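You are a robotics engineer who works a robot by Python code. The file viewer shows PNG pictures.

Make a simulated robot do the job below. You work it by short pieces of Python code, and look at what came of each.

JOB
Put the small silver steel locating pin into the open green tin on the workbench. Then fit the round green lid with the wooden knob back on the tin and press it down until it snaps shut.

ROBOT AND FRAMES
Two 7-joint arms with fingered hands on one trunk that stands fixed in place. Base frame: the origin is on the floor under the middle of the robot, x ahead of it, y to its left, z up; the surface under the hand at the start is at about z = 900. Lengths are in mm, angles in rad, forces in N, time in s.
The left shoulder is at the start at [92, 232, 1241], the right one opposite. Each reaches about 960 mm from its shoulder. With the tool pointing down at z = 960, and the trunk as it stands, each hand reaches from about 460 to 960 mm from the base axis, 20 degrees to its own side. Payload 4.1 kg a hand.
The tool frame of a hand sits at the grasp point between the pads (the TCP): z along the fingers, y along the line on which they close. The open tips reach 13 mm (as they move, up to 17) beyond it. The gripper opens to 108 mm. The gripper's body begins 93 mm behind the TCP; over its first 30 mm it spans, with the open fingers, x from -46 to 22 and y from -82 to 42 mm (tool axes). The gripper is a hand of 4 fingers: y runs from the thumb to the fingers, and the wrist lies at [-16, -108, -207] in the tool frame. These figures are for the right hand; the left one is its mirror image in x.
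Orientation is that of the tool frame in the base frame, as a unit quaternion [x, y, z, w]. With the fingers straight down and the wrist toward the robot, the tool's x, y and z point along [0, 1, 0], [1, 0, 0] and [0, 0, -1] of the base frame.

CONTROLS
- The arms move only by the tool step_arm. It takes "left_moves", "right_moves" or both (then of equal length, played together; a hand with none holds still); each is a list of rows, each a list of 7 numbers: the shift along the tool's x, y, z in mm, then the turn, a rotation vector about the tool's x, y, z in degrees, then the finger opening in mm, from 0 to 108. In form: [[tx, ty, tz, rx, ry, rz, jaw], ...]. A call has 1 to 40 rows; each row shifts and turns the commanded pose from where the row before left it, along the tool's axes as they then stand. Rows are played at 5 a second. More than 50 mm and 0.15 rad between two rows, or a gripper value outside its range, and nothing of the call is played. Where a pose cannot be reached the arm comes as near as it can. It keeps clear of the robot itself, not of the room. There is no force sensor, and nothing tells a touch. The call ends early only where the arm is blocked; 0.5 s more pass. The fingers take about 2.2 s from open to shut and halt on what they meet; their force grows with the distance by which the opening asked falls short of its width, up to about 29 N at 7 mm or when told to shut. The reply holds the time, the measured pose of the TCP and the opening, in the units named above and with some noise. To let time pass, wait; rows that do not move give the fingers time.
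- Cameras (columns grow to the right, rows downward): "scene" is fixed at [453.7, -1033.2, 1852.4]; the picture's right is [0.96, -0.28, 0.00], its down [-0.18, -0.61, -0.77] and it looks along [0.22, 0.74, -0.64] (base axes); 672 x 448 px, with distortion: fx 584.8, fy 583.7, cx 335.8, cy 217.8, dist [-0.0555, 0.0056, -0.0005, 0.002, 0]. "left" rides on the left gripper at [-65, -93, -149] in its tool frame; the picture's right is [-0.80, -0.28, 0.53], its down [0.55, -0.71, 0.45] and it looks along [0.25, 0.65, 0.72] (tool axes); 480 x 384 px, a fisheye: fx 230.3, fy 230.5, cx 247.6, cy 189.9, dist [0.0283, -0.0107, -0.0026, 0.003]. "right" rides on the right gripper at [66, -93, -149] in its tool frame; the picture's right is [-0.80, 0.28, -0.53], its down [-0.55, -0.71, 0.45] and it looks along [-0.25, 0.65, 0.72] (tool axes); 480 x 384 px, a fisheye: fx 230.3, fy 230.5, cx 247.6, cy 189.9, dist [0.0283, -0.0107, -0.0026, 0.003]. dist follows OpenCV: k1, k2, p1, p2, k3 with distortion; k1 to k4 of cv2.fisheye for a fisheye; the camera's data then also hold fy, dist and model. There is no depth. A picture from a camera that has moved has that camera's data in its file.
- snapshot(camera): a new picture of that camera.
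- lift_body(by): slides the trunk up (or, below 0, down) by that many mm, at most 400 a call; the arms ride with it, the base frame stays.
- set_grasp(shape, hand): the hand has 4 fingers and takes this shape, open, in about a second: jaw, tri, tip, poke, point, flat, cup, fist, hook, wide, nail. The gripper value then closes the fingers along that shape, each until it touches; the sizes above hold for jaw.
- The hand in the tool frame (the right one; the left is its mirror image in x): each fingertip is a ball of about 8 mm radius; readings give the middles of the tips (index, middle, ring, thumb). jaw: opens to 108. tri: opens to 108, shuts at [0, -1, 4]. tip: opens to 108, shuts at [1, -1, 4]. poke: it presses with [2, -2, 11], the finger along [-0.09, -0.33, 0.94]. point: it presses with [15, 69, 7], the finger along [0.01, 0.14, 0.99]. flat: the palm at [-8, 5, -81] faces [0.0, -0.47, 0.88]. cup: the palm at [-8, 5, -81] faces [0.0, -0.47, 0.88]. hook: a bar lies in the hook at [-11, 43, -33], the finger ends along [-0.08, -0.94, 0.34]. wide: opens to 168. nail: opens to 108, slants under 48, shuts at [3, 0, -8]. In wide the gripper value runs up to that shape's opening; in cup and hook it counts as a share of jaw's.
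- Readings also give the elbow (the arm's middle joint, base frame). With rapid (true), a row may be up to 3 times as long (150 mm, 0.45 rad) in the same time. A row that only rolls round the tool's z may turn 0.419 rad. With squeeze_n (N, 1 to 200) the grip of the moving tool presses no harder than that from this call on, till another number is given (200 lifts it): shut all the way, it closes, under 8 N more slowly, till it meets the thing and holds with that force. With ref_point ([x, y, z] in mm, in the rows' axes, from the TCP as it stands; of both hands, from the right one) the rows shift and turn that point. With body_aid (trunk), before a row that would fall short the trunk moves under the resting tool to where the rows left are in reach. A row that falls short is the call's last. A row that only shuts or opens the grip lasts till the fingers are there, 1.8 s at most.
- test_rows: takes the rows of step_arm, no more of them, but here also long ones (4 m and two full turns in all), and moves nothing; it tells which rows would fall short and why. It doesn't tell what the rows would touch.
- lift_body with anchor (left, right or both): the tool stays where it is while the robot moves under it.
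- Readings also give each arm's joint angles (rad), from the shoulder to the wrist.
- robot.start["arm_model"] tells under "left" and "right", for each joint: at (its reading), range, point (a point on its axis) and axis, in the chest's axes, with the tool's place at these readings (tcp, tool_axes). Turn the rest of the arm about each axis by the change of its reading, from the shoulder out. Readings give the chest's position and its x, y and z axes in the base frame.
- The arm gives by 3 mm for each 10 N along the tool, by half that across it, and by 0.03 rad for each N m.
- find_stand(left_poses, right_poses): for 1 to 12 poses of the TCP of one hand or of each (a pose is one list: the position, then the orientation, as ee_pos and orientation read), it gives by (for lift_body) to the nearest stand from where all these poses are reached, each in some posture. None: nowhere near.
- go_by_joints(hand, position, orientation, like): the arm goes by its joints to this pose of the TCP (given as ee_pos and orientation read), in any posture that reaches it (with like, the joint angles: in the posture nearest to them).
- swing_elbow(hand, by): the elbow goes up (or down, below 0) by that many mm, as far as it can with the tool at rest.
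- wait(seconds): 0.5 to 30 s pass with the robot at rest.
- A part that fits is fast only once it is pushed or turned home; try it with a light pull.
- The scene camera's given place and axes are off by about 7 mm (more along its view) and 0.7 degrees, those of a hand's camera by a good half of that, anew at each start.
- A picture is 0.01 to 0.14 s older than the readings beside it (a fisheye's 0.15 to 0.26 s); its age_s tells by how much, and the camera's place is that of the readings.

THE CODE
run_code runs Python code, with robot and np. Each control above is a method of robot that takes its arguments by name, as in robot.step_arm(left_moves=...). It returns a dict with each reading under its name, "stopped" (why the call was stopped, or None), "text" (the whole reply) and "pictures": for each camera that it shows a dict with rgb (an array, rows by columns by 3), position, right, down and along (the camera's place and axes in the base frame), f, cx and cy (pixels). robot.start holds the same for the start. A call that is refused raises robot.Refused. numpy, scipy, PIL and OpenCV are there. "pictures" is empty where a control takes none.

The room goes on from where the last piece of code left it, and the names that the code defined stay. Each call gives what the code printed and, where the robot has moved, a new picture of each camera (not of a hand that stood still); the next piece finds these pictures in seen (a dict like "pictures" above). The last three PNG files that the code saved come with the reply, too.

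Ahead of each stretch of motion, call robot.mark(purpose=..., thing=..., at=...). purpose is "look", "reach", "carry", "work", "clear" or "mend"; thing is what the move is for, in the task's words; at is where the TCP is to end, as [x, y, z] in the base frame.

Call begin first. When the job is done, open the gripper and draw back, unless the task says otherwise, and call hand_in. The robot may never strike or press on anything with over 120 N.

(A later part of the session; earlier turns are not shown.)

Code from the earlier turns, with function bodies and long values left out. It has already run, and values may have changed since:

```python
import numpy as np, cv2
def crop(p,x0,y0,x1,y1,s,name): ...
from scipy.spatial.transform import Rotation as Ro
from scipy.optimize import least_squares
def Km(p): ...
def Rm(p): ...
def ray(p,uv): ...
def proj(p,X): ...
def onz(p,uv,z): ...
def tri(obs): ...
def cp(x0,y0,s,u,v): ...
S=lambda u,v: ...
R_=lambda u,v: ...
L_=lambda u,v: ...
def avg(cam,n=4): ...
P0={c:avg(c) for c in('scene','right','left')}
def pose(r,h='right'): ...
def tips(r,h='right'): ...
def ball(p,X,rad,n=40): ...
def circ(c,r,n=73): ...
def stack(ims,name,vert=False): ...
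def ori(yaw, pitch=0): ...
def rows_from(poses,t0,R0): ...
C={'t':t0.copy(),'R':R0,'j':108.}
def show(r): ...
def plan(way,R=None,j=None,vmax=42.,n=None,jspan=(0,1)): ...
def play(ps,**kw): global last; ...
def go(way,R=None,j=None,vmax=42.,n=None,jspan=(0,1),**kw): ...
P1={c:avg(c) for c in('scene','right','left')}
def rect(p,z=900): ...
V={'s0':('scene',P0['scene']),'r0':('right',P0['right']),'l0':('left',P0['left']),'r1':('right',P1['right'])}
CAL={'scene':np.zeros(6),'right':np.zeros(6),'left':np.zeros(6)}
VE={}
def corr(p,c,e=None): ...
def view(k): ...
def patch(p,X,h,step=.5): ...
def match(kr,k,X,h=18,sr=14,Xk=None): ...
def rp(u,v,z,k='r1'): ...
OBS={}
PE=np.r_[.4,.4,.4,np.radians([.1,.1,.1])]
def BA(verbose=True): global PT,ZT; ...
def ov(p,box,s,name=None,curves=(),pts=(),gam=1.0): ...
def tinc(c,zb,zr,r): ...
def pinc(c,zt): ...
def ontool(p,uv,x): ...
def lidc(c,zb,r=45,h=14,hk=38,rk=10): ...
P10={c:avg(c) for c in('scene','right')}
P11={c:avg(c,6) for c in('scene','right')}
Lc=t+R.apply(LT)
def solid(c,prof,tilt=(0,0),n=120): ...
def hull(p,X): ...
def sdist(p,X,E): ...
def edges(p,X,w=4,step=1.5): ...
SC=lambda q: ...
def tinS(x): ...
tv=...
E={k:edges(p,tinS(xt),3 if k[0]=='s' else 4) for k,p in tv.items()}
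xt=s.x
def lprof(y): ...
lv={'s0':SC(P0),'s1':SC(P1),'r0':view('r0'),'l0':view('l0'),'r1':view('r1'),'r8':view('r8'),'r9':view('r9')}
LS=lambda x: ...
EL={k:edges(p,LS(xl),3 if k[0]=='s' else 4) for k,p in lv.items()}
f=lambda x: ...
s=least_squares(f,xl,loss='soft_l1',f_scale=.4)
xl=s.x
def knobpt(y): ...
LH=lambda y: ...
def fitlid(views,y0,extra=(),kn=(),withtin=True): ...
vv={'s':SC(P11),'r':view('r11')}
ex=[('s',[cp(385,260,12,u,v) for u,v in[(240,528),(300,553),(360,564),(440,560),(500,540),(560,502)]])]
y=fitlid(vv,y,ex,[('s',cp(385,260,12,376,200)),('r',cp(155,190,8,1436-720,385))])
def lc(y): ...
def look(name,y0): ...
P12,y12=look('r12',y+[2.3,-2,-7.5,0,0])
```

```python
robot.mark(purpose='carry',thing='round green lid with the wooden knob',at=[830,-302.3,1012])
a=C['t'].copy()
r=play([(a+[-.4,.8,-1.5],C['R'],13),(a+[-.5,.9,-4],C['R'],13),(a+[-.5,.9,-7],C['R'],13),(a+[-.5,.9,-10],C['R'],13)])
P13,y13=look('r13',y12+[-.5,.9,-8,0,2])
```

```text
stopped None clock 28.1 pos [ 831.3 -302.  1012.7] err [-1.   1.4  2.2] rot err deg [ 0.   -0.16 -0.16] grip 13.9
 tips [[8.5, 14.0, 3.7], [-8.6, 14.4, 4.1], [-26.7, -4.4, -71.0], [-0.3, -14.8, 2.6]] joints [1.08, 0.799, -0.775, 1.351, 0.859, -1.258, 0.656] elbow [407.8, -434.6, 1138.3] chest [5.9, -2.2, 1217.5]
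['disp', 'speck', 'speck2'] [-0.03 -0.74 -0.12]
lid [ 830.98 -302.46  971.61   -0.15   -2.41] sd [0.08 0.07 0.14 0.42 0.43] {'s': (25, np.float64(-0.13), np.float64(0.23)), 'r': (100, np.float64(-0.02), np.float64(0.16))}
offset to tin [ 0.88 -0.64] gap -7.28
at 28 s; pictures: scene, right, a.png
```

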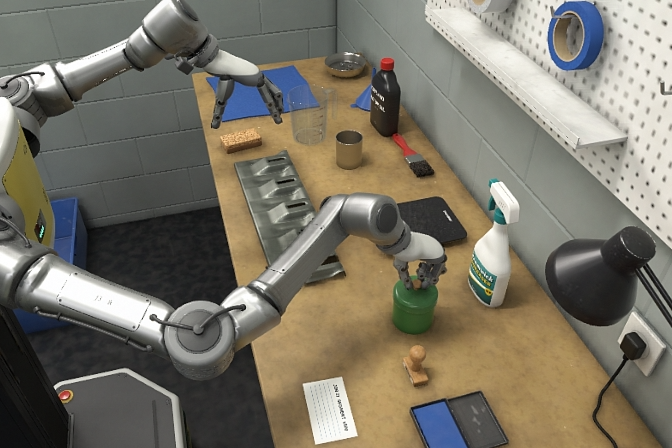

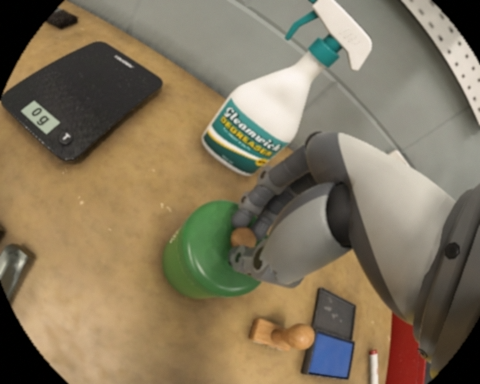

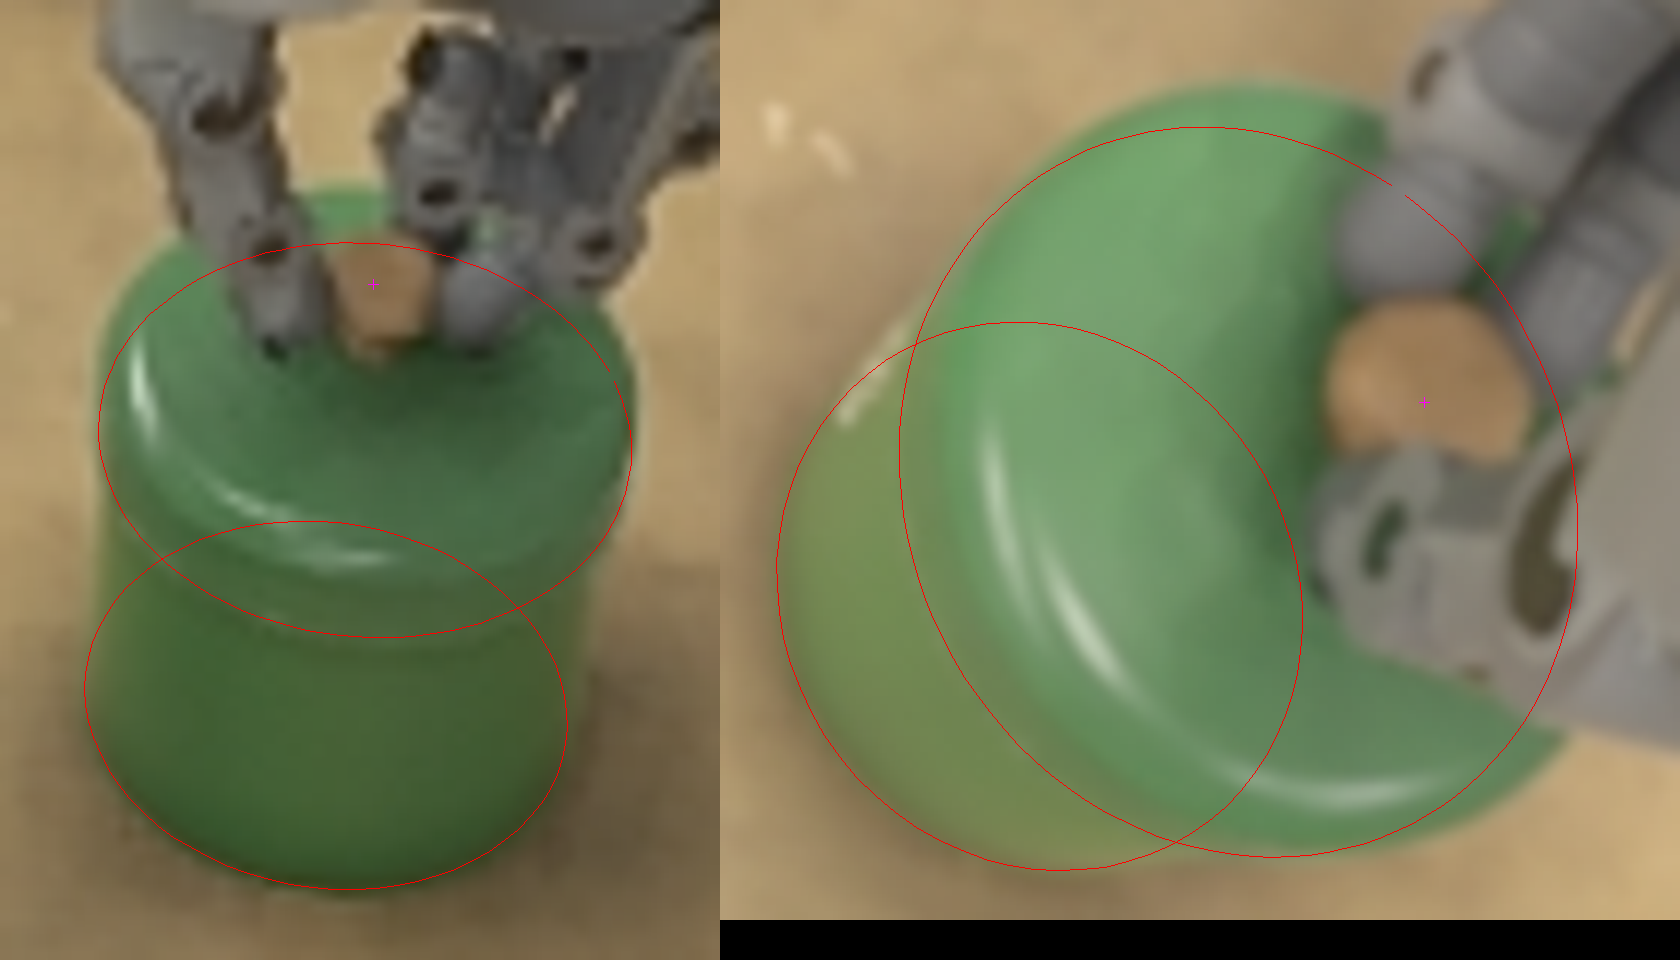

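```python
robot.mark(purpose='work',thing='round green lid with the wooden knob',at=[830.5,-302,1003])
a=C['t'].copy()
r=play([(a+[-.3,.2,-3*k],C['R'],9) for k in(1,2,3,4)],squeeze_n=22)
P14,y14=look('r14',y13+[-.5,.3,-5,0,2])
```

```text
stopped None clock 29.4 pos [ 831.4 -301.5 1009.3] err [-0.6  1.7 10.8] rot err deg [-0.49 -0.16 -0.16] grip 13.2
 tips [[10.1, 12.8, 3.9], [-9.5, 12.6, 4.1], [-26.7, -4.4, -71.0], [-0.3, -14.8, 2.6]] joints [1.072, 0.792, -0.775, 1.342, 0.85, -1.241, 0.653] elbow [405.7, -434.4, 1140.1] chest [4.1, 0.2, 1218.3]
['disp', 'speck', 'speck2'] [ 0.25  0.24 -0.01]
lid [ 830.36 -302.03  968.48   -0.32   -1.54] sd [0.09 0.08 0.15 0.49 0.53] {'s': (9, np.float64(0.0), np.float64(0.19)), 'r': (103, np.float64(-0.01), np.float64(0.11))}
offset to tin [ 0.25 -0.21] gap -10.4
at 29 s; pictures: scene, right, a.png
```

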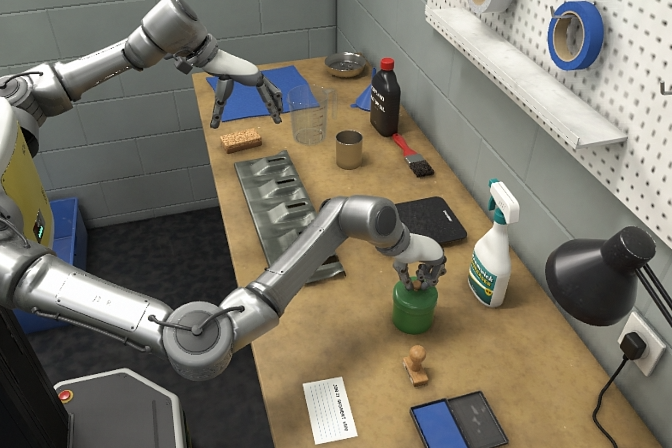

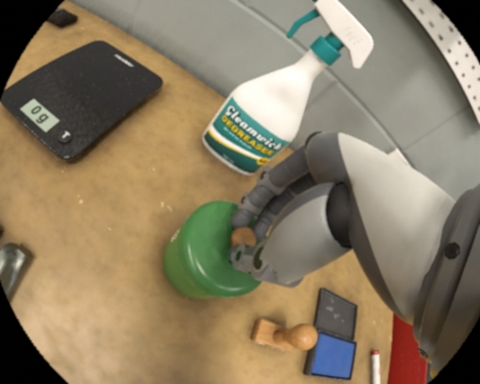

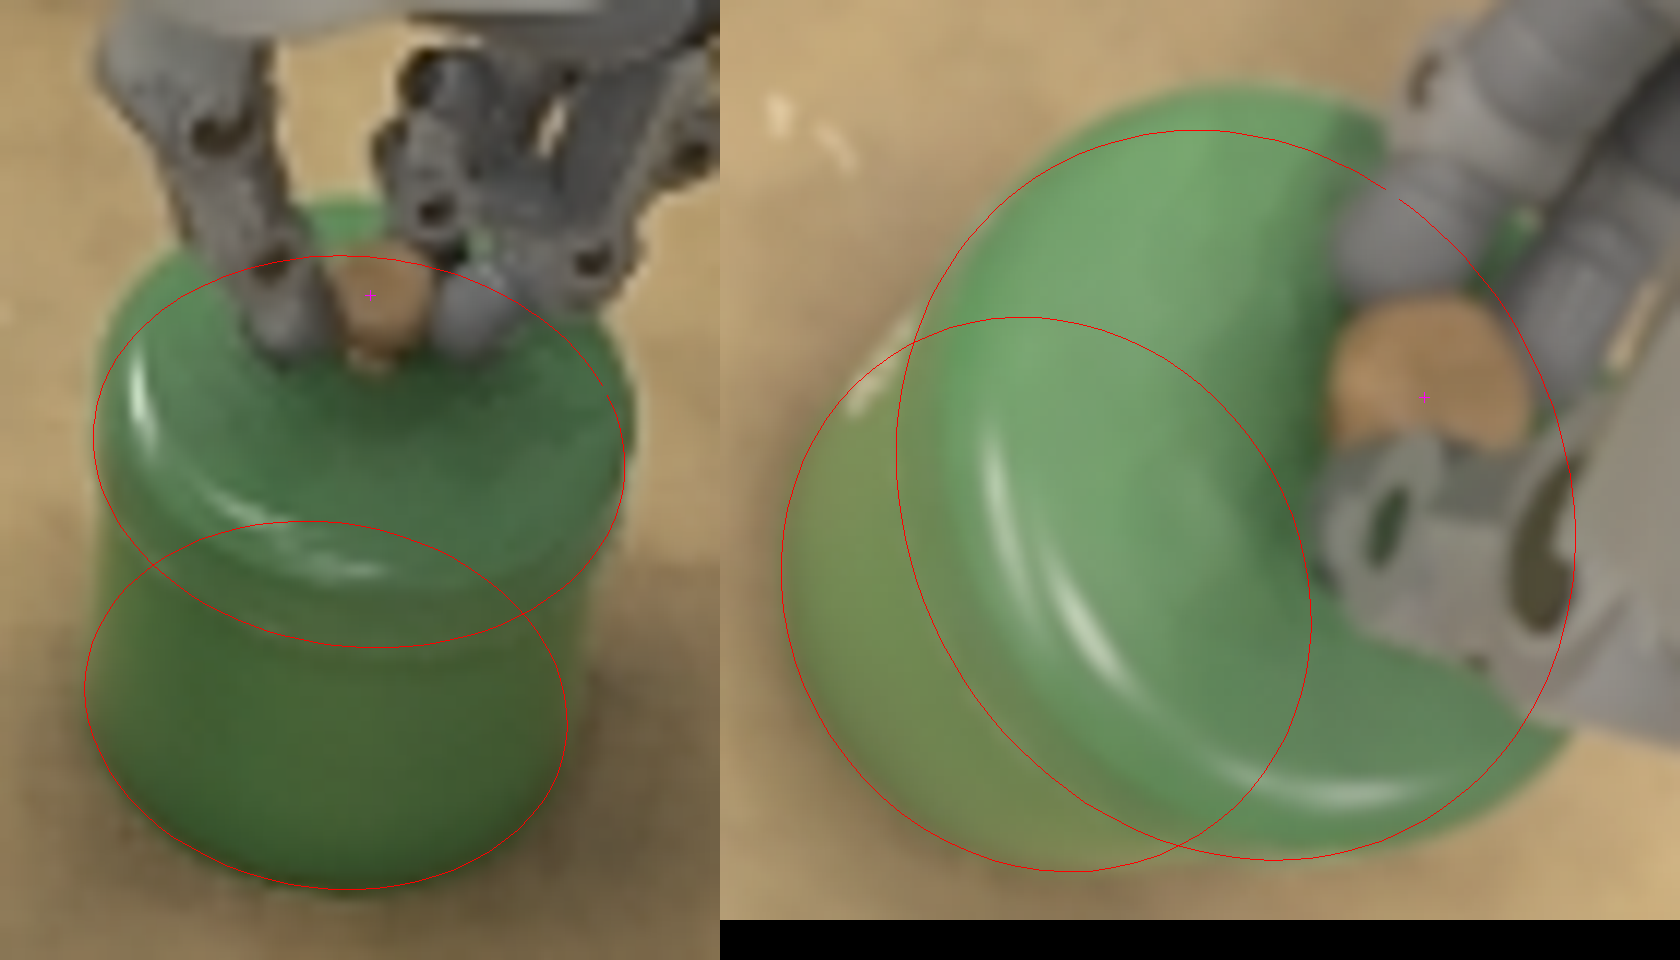

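```python
a=C['t'].copy()
r=play([(a+[0,0,-2.5*k],C['R'],9) for k in(1,2,3)],squeeze_n=22)
P15,y15=look('r15',y14+[0,0,-1,0,1])
```

```text
stopped None clock 30.5 pos [ 830.5 -301.7 1008.1] err [-1.5  1.5 17.1] rot err deg [-0.65 -0.16 -0.16] grip 14.5
 tips [[8.4, 13.0, 3.7], [-9.6, 12.1, 3.0], [-26.7, -4.4, -71.0], [0.0, -14.5, 2.2]] joints [1.07, 0.789, -0.773, 1.335, 0.848, -1.234, 0.649] elbow [405.2, -434.5, 1136.4] chest [1.6, 0.2, 1217.8]
['disp', 'speck', 'speck2'] [ 0.91  0.2  -0.21]
lid [ 830.4  -301.81  968.46   -0.73   -1.97] sd [0.09 0.08 0.16 0.5  0.52] {'s': (7, np.float64(0.06), np.float64(0.13)), 'r': (103, np.float64(-0.01), np.float64(0.12))}
offset to tin [0.29 0.01] gap -10.43
at 30 s; pictures: scene, a.png
```

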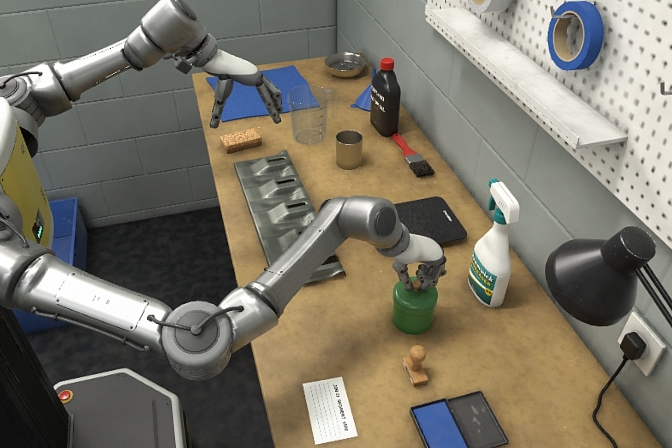

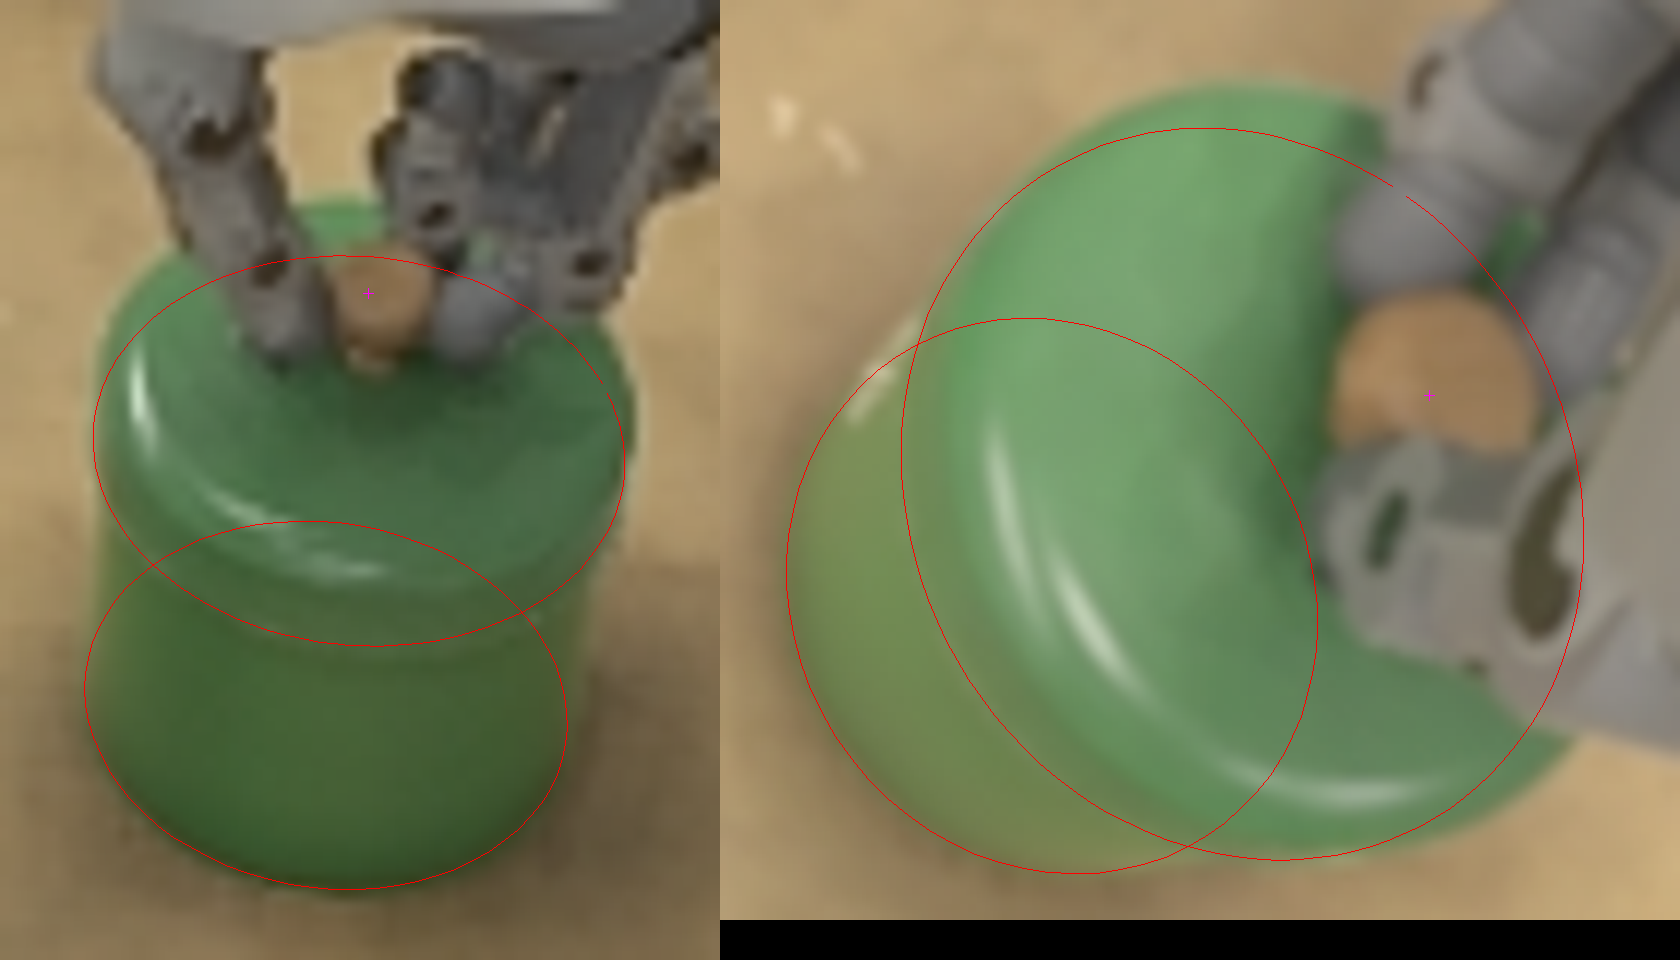

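```python
robot.mark(purpose='work',thing='round green lid with the wooden knob',at=[830.5,-302,1015])
a=C['t'].copy()
r=play([(np.r_[a[:2],z],C['R'],9) for z in(997,1004,1009,1012,1014)],squeeze_n=22)
P16,y16=look('r16',y15+[0,0,5,0,1])
def fittin(Q,name):
    vv={'s':SC(Q),'r':view(name)};TS=lambda d:tinS(xt)+d
    d=np.zeros(3)
    for it in range(2):
        EE={}
        for k,p in vv.items():
            e=edges(p,TS(d),4,1.0); EE[k]=e[sdist(p,LH(np.r_[xt[:2],972,0,0]),e)>5]
        d=least_squares(lambda d:np.concatenate([sdist(p,TS(d),EE[k]) for k,p in vv.items()]),d,loss='soft_l1',f_scale=.4).x
    print(name,'tin shift',d.round(2),{k:len(e) for k,e in EE.items()}); return d
fittin(P13,'r13');fittin(P15,'r15');fittin(P16,'r16')
stack([ov(SC(q),(385,260,445,340),9,None,tinc(xt,ZT,ZT+76,42)[:1],gam=.8) for q in(P15,P16)],'b.png')
```

```text
stopped None clock 32.1 pos [ 830.1 -301.5 1015.6] err [-1.9  1.7  1.6] rot err deg [ 0.16 -0.16 -0.16] grip 12.4
 tips [[10.1, 13.6, 3.7], [-10.2, 13.0, 3.8], [-26.7, -4.4, -71.0], [0.5, -14.3, 2.9]] joints [1.08, 0.798, -0.766, 1.354, 0.86, -1.267, 0.654] elbow [407.8, -435.3, 1142.4] chest [6.8, -1.1, 1218.5]
['disp', 'speck', 'speck2'] [ 0.13  0.38 -0.05]
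lid [ 829.64 -301.83  974.53   -0.75   -0.93] sd [0.07 0.06 0.14 0.44 0.44] {'s': (32, np.float64(-0.08), np.float64(0.27)), 'r': (108, np.float64(0.02), np.float64(0.12))}
offset to tin [-0.46 -0.01] gap -4.36
r13 tin shift [ 0.66  0.25 -2.4 ] {'s': 71, 'r': 76}
r15 tin shift [ 0.45  0.29 -2.38] {'s': 71, 'r': 79}
r16 tin shift [ 0.48  0.23 -2.22] {'s': 71, 'r': 75}
at 32 s; pictures: scene, right, a.png, b.png
```

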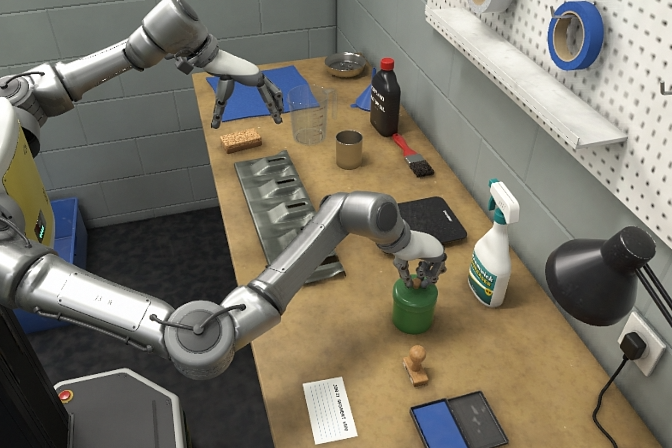

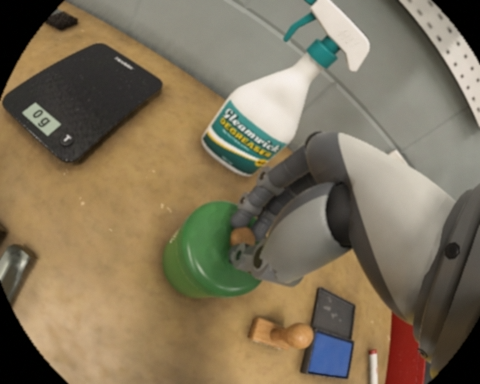

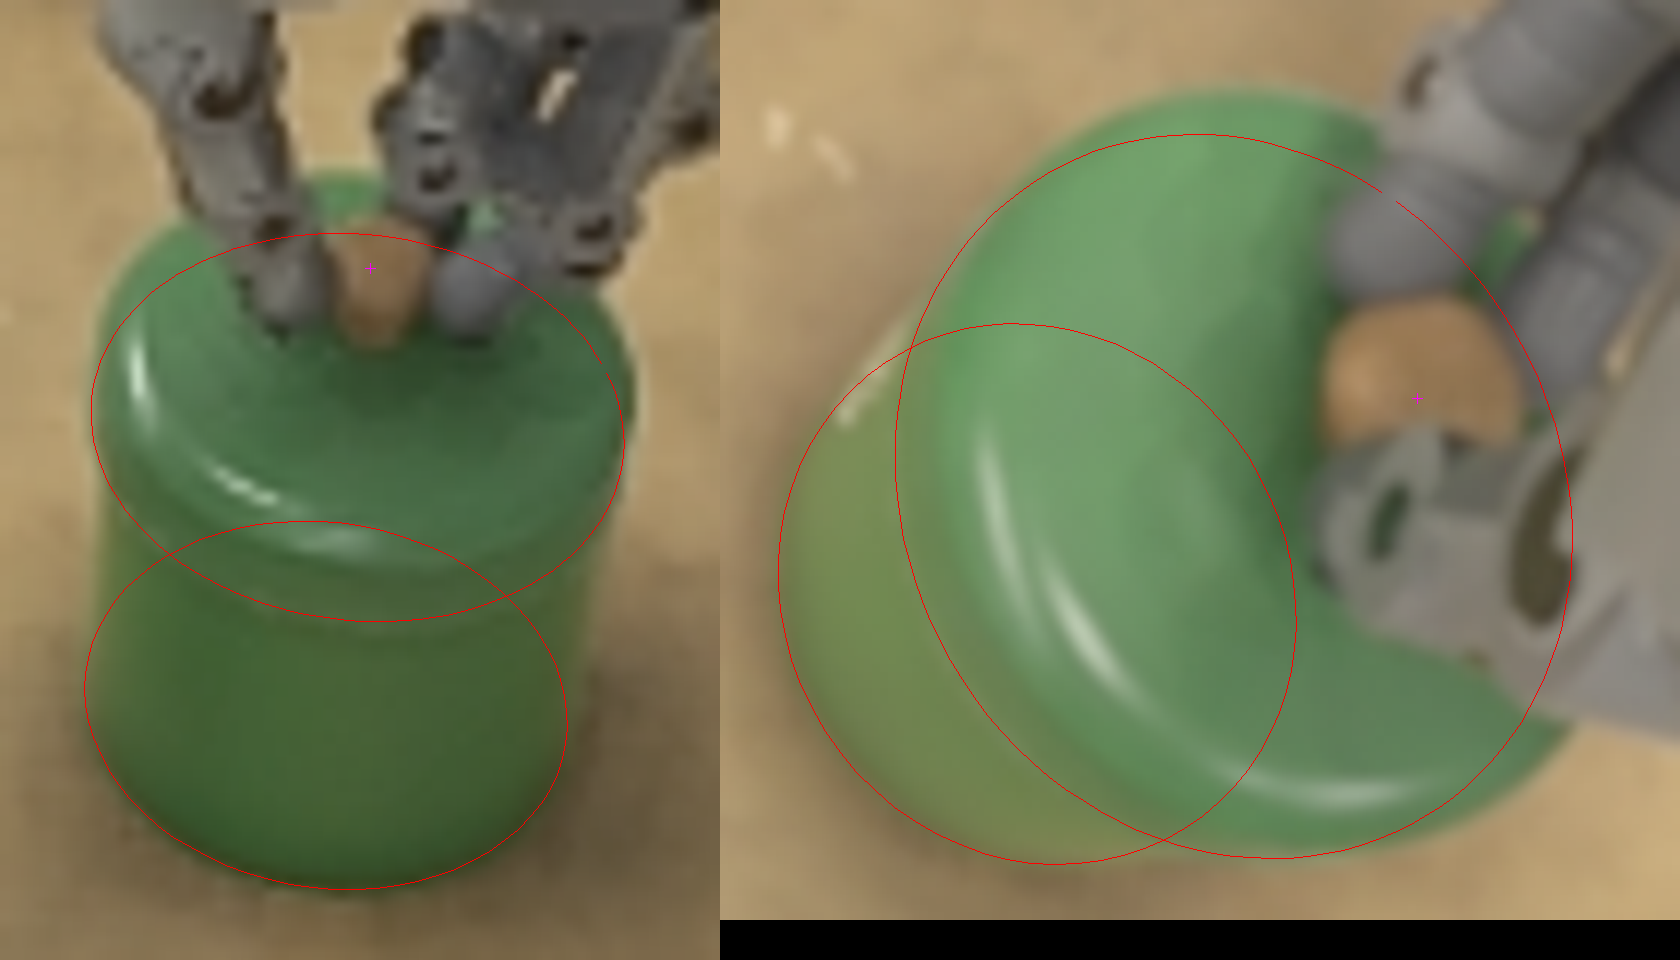

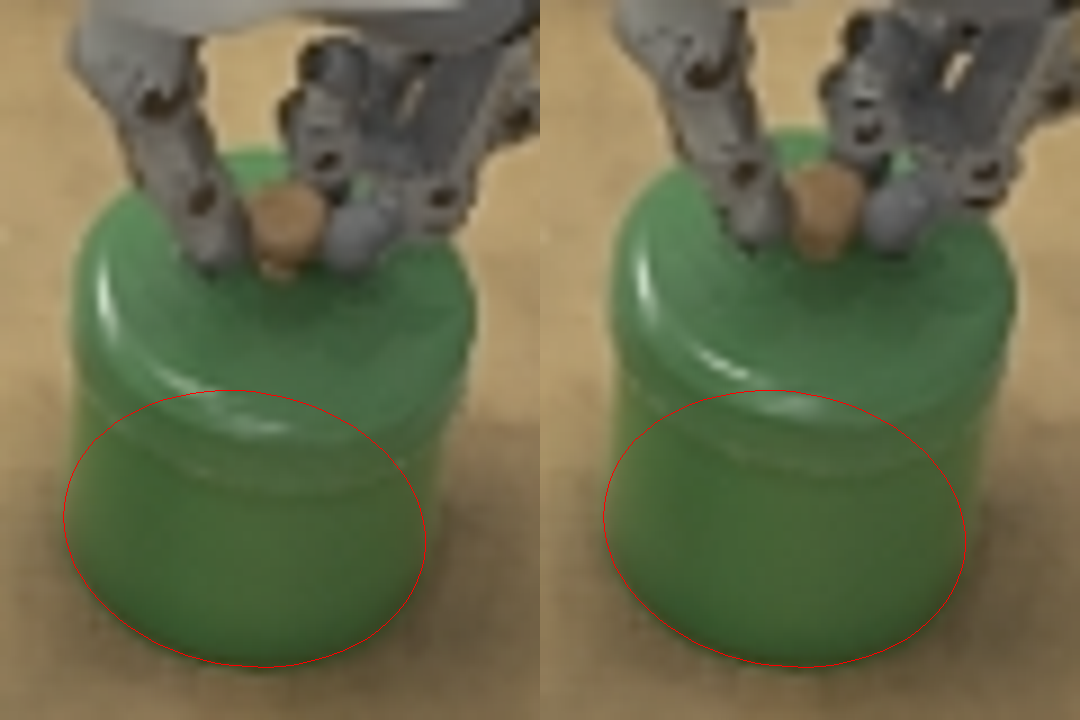

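```python
robot.mark(purpose='mend',thing='round green lid with the wooden knob',at=[830,-302,1033])
r=go([C['t']+[0,0,17]],n=4)
P17,y17=look('r17',y16+[0,0,17,0,0])
ov(SC(P17),(385,260,445,340),12,'b.png',gam=.8)
```

```text
stopped None clock 33.4 pos [ 830.  -301.6 1034.4] err [-2.   1.6  3.4] rot err deg [ 0.16 -0.16 -0.16] grip 11.6
 tips [[8.8, 12.7, 3.3], [-10.2, 13.0, 3.8], [-26.7, -4.4, -71.0], [0.5, -14.3, 2.9]] joints [1.105, 0.803, -0.757, 1.353, 0.876, -1.292, 0.648] elbow [409.8, -436.0, 1149.3] chest [6.7, -1.1, 1218.5]
['disp', 'speck', 'speck2'] [-0.21  0.29 -0.38]
lid [ 829.65 -302.44  991.31    0.2     0.42] sd [0.06 0.07 0.14 0.43 0.41] {'s': (43, np.float64(0.02), np.float64(0.19)), 'r': (104, np.float64(-0.0), np.float64(0.1))}
offset to tin [-0.46 -0.62] gap 12.43
at 33 s; pictures: scene, right, a.png, b.png
```

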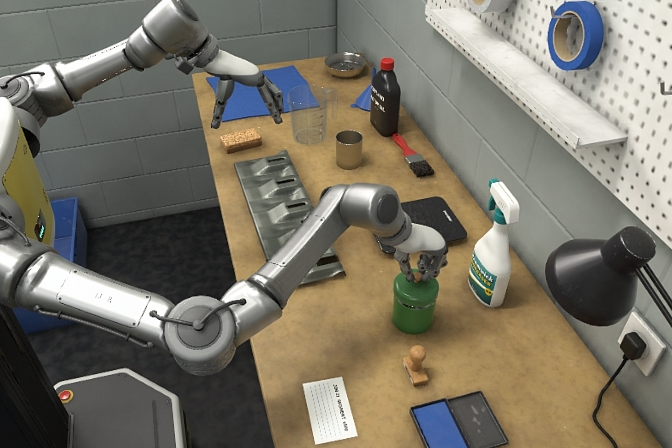

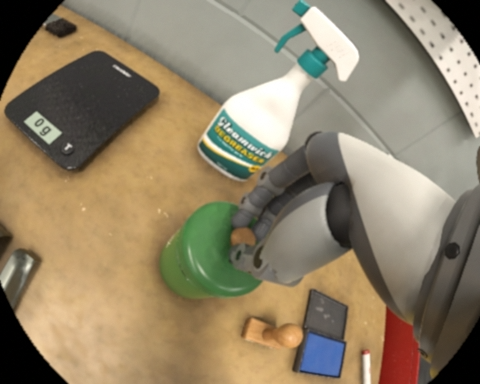

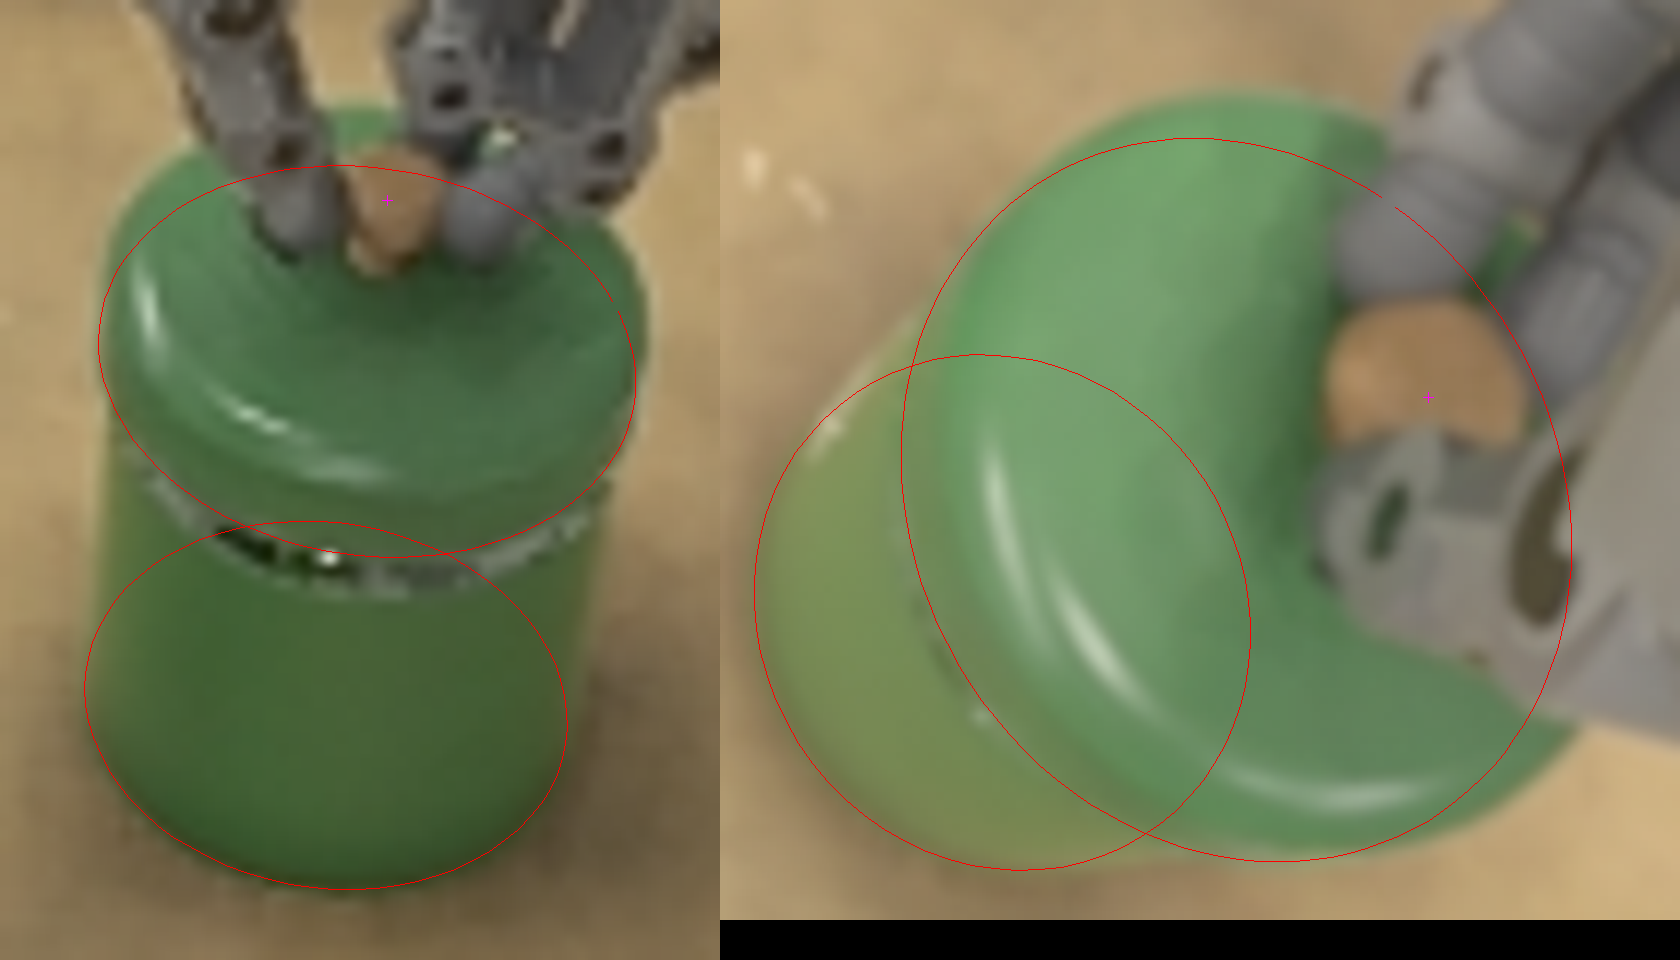

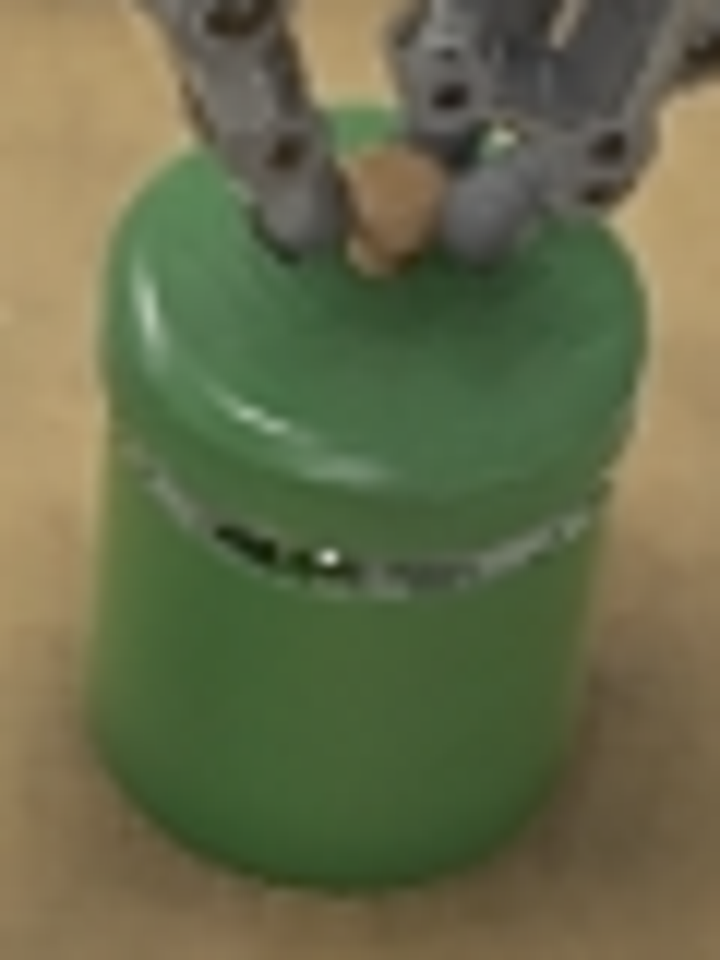

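```python
robot.mark(purpose='mend',thing='round green lid with the wooden knob',at=[830.3,-301.8,1008])
a=C['t']+[.3,.3,0]
r=play([(np.r_[a[:2],z],C['R'],9) for z in(1027,1022,1018,1014,1010,1006,1002,998)],squeeze_n=22)
P18,y18=look('r18',y14)
```

```text
stopped None clock 35.5 pos [ 831.6 -301.2 1008.3] err [-0.7  1.7 10.3] rot err deg [-0.49 -0.16  0.  ] grip 13.3
 tips [[10.3, 13.5, 4.0], [-9.5, 11.6, 2.8], [-26.7, -4.4, -71.0], [0.5, -14.3, 2.9]] joints [1.068, 0.787, -0.763, 1.342, 0.843, -1.248, 0.649] elbow [402.9, -434.2, 1134.1] chest [3.2, -0.8, 1219.2]
['disp', 'speck', 'speck2'] [-0.32 -0.3   0.18]
lid [ 830.23 -302.04  968.78   -0.54   -1.76] sd [0.09 0.08 0.15 0.48 0.51] {'s': (10, np.float64(0.0), np.float64(0.14)), 'r': (102, np.float64(-0.02), np.float64(0.14))}
offset to tin [ 0.13 -0.22] gap -10.11
at 36 s; pictures: scene, right, a.png
```

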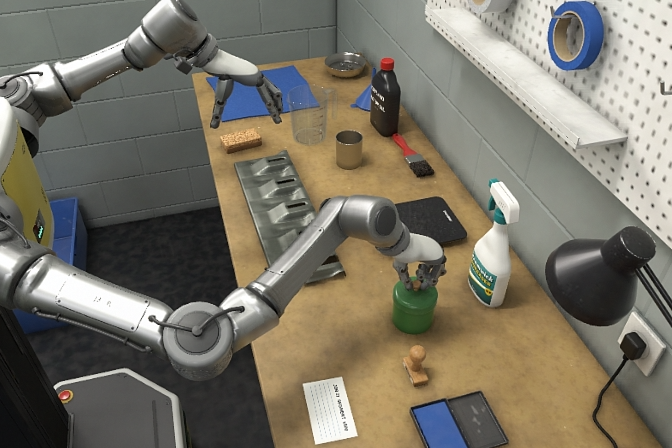

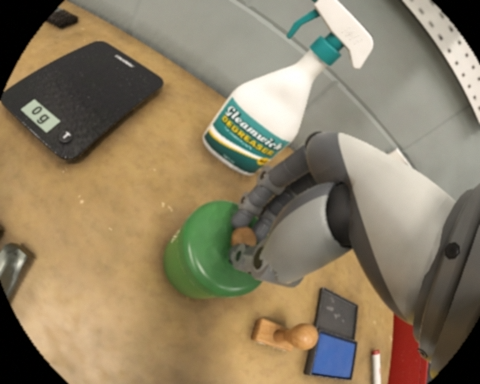

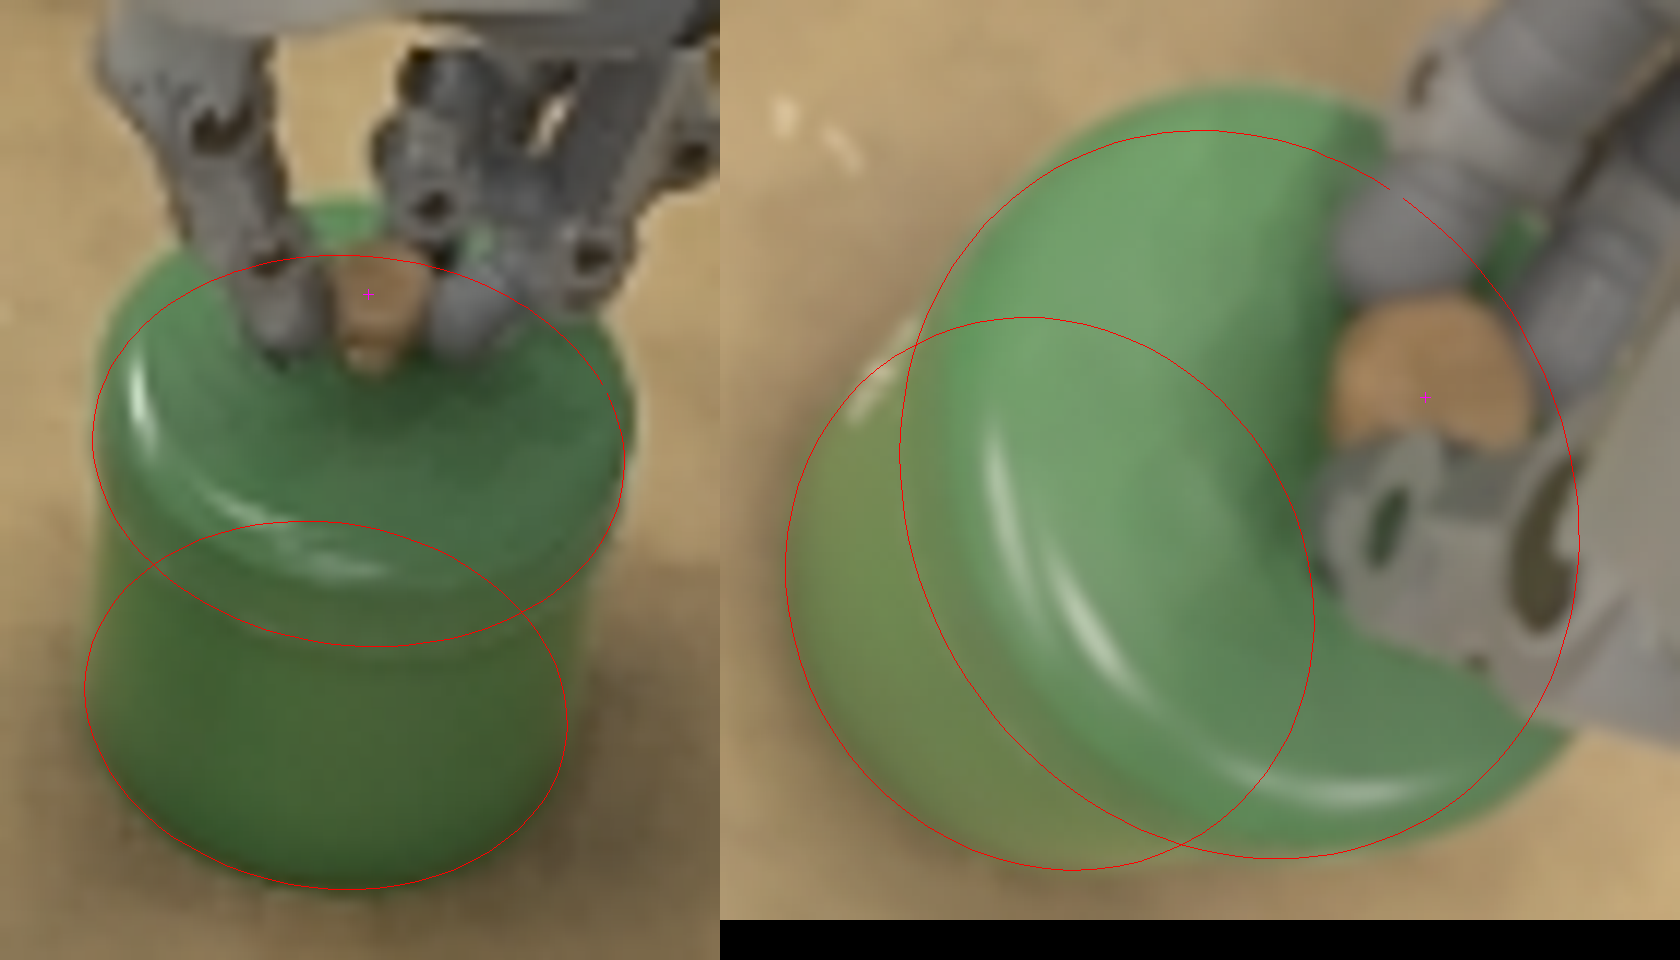

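```python
robot.mark(purpose='work',thing='round green lid with the wooden knob',at=[830.3,-301.8,1006])
r=play([(np.r_[a[:2],z],C['R'],9) for z in(994,990,987,984)],squeeze_n=22)
P19,y19=look('r19',y14)
```

```text
stopped None clock 36.8 pos [ 829.9 -302.3 1008.1] err [-2.4  0.6 24.1] rot err deg [-0.89 -0.24  0.  ] grip 14.7
 tips [[10.3, 13.5, 4.0], [-8.3, 12.9, 2.6], [-26.7, -4.4, -71.0], [-0.8, -13.9, 2.4]] joints [1.065, 0.78, -0.763, 1.33, 0.834, -1.234, 0.648] elbow [406.8, -429.1, 1133.0] chest [-0.7, -0.5, 1216.9]
['disp', 'speck', 'speck2'] [-0.72  0.23 -0.01]
lid [ 830.32 -302.07  969.05   -0.51   -1.17] sd [0.08 0.07 0.16 0.48 0.51] {'s': (10, np.float64(-0.07), np.float64(0.16)), 'r': (103, np.float64(-0.0), np.float64(0.12))}
offset to tin [ 0.21 -0.25] gap -9.84
at 37 s; pictures: scene, a.png
```

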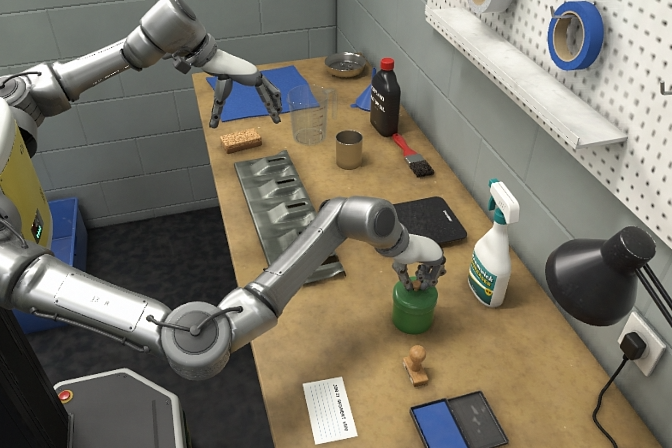

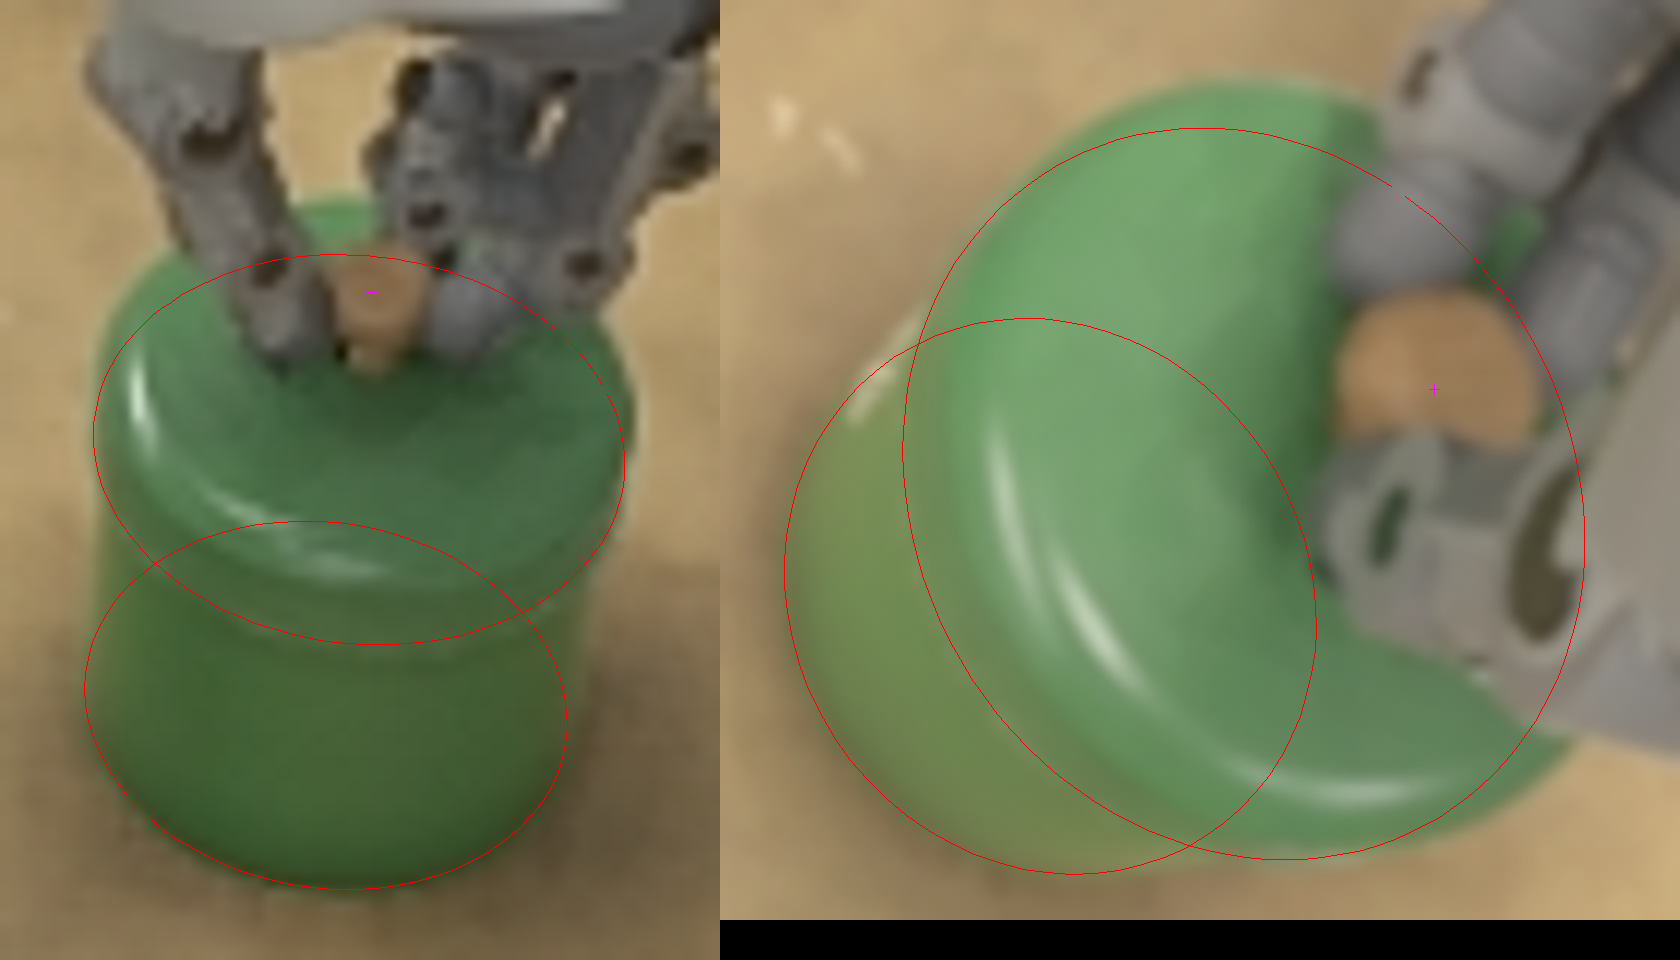

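```python
robot.mark(purpose='work',thing='round green lid with the wooden knob',at=[830.3,-301.8,1012.5])
r=play([(np.r_[a[:2],z],C['R'],9) for z in(992,1000,1006,1009,1011)],squeeze_n=22)
P20,y20=look('r20',y14)
fittin(P19,'r19');fittin(P20,'r20')
stack([ov(SC(q),(385,260,445,340),9,None,tinc(xt,ZT,ZT+76,42)[:1],gam=.8) for q in(P19,P20)],'b.png')
```

```text
stopped None clock 38.3 pos [ 829.6 -301.3 1011.6] err [-2.7  1.6  0.6] rot err deg [ 0.16 -0.16 -0.16] grip 11.5
 tips [[10.3, 13.5, 4.0], [-9.2, 12.6, 3.8], [-26.7, -4.4, -71.0], [-0.1, -14.8, 3.1]] joints [1.077, 0.796, -0.77, 1.351, 0.857, -1.26, 0.656] elbow [403.9, -434.3, 1139.9] chest [5.7, -0.1, 1219.7]
['disp', 'speck', 'speck2'] [-0.17 -0.04  0.28]
lid [ 829.81 -301.56  971.45   -1.46   -0.79] sd [0.07 0.07 0.14 0.44 0.43] {'s': (25, np.float64(-0.04), np.float64(0.27)), 'r': (106, np.float64(-0.01), np.float64(0.1))}
offset to tin [-0.3   0.26] gap -7.44
r19 tin shift [ 0.24  0.09 -1.79] {'s': 71, 'r': 85}
r20 tin shift [ 0.17  0.49 -1.97] {'s': 71, 'r': 72}
at 38 s; pictures: scene, right, a.png, b.png
```

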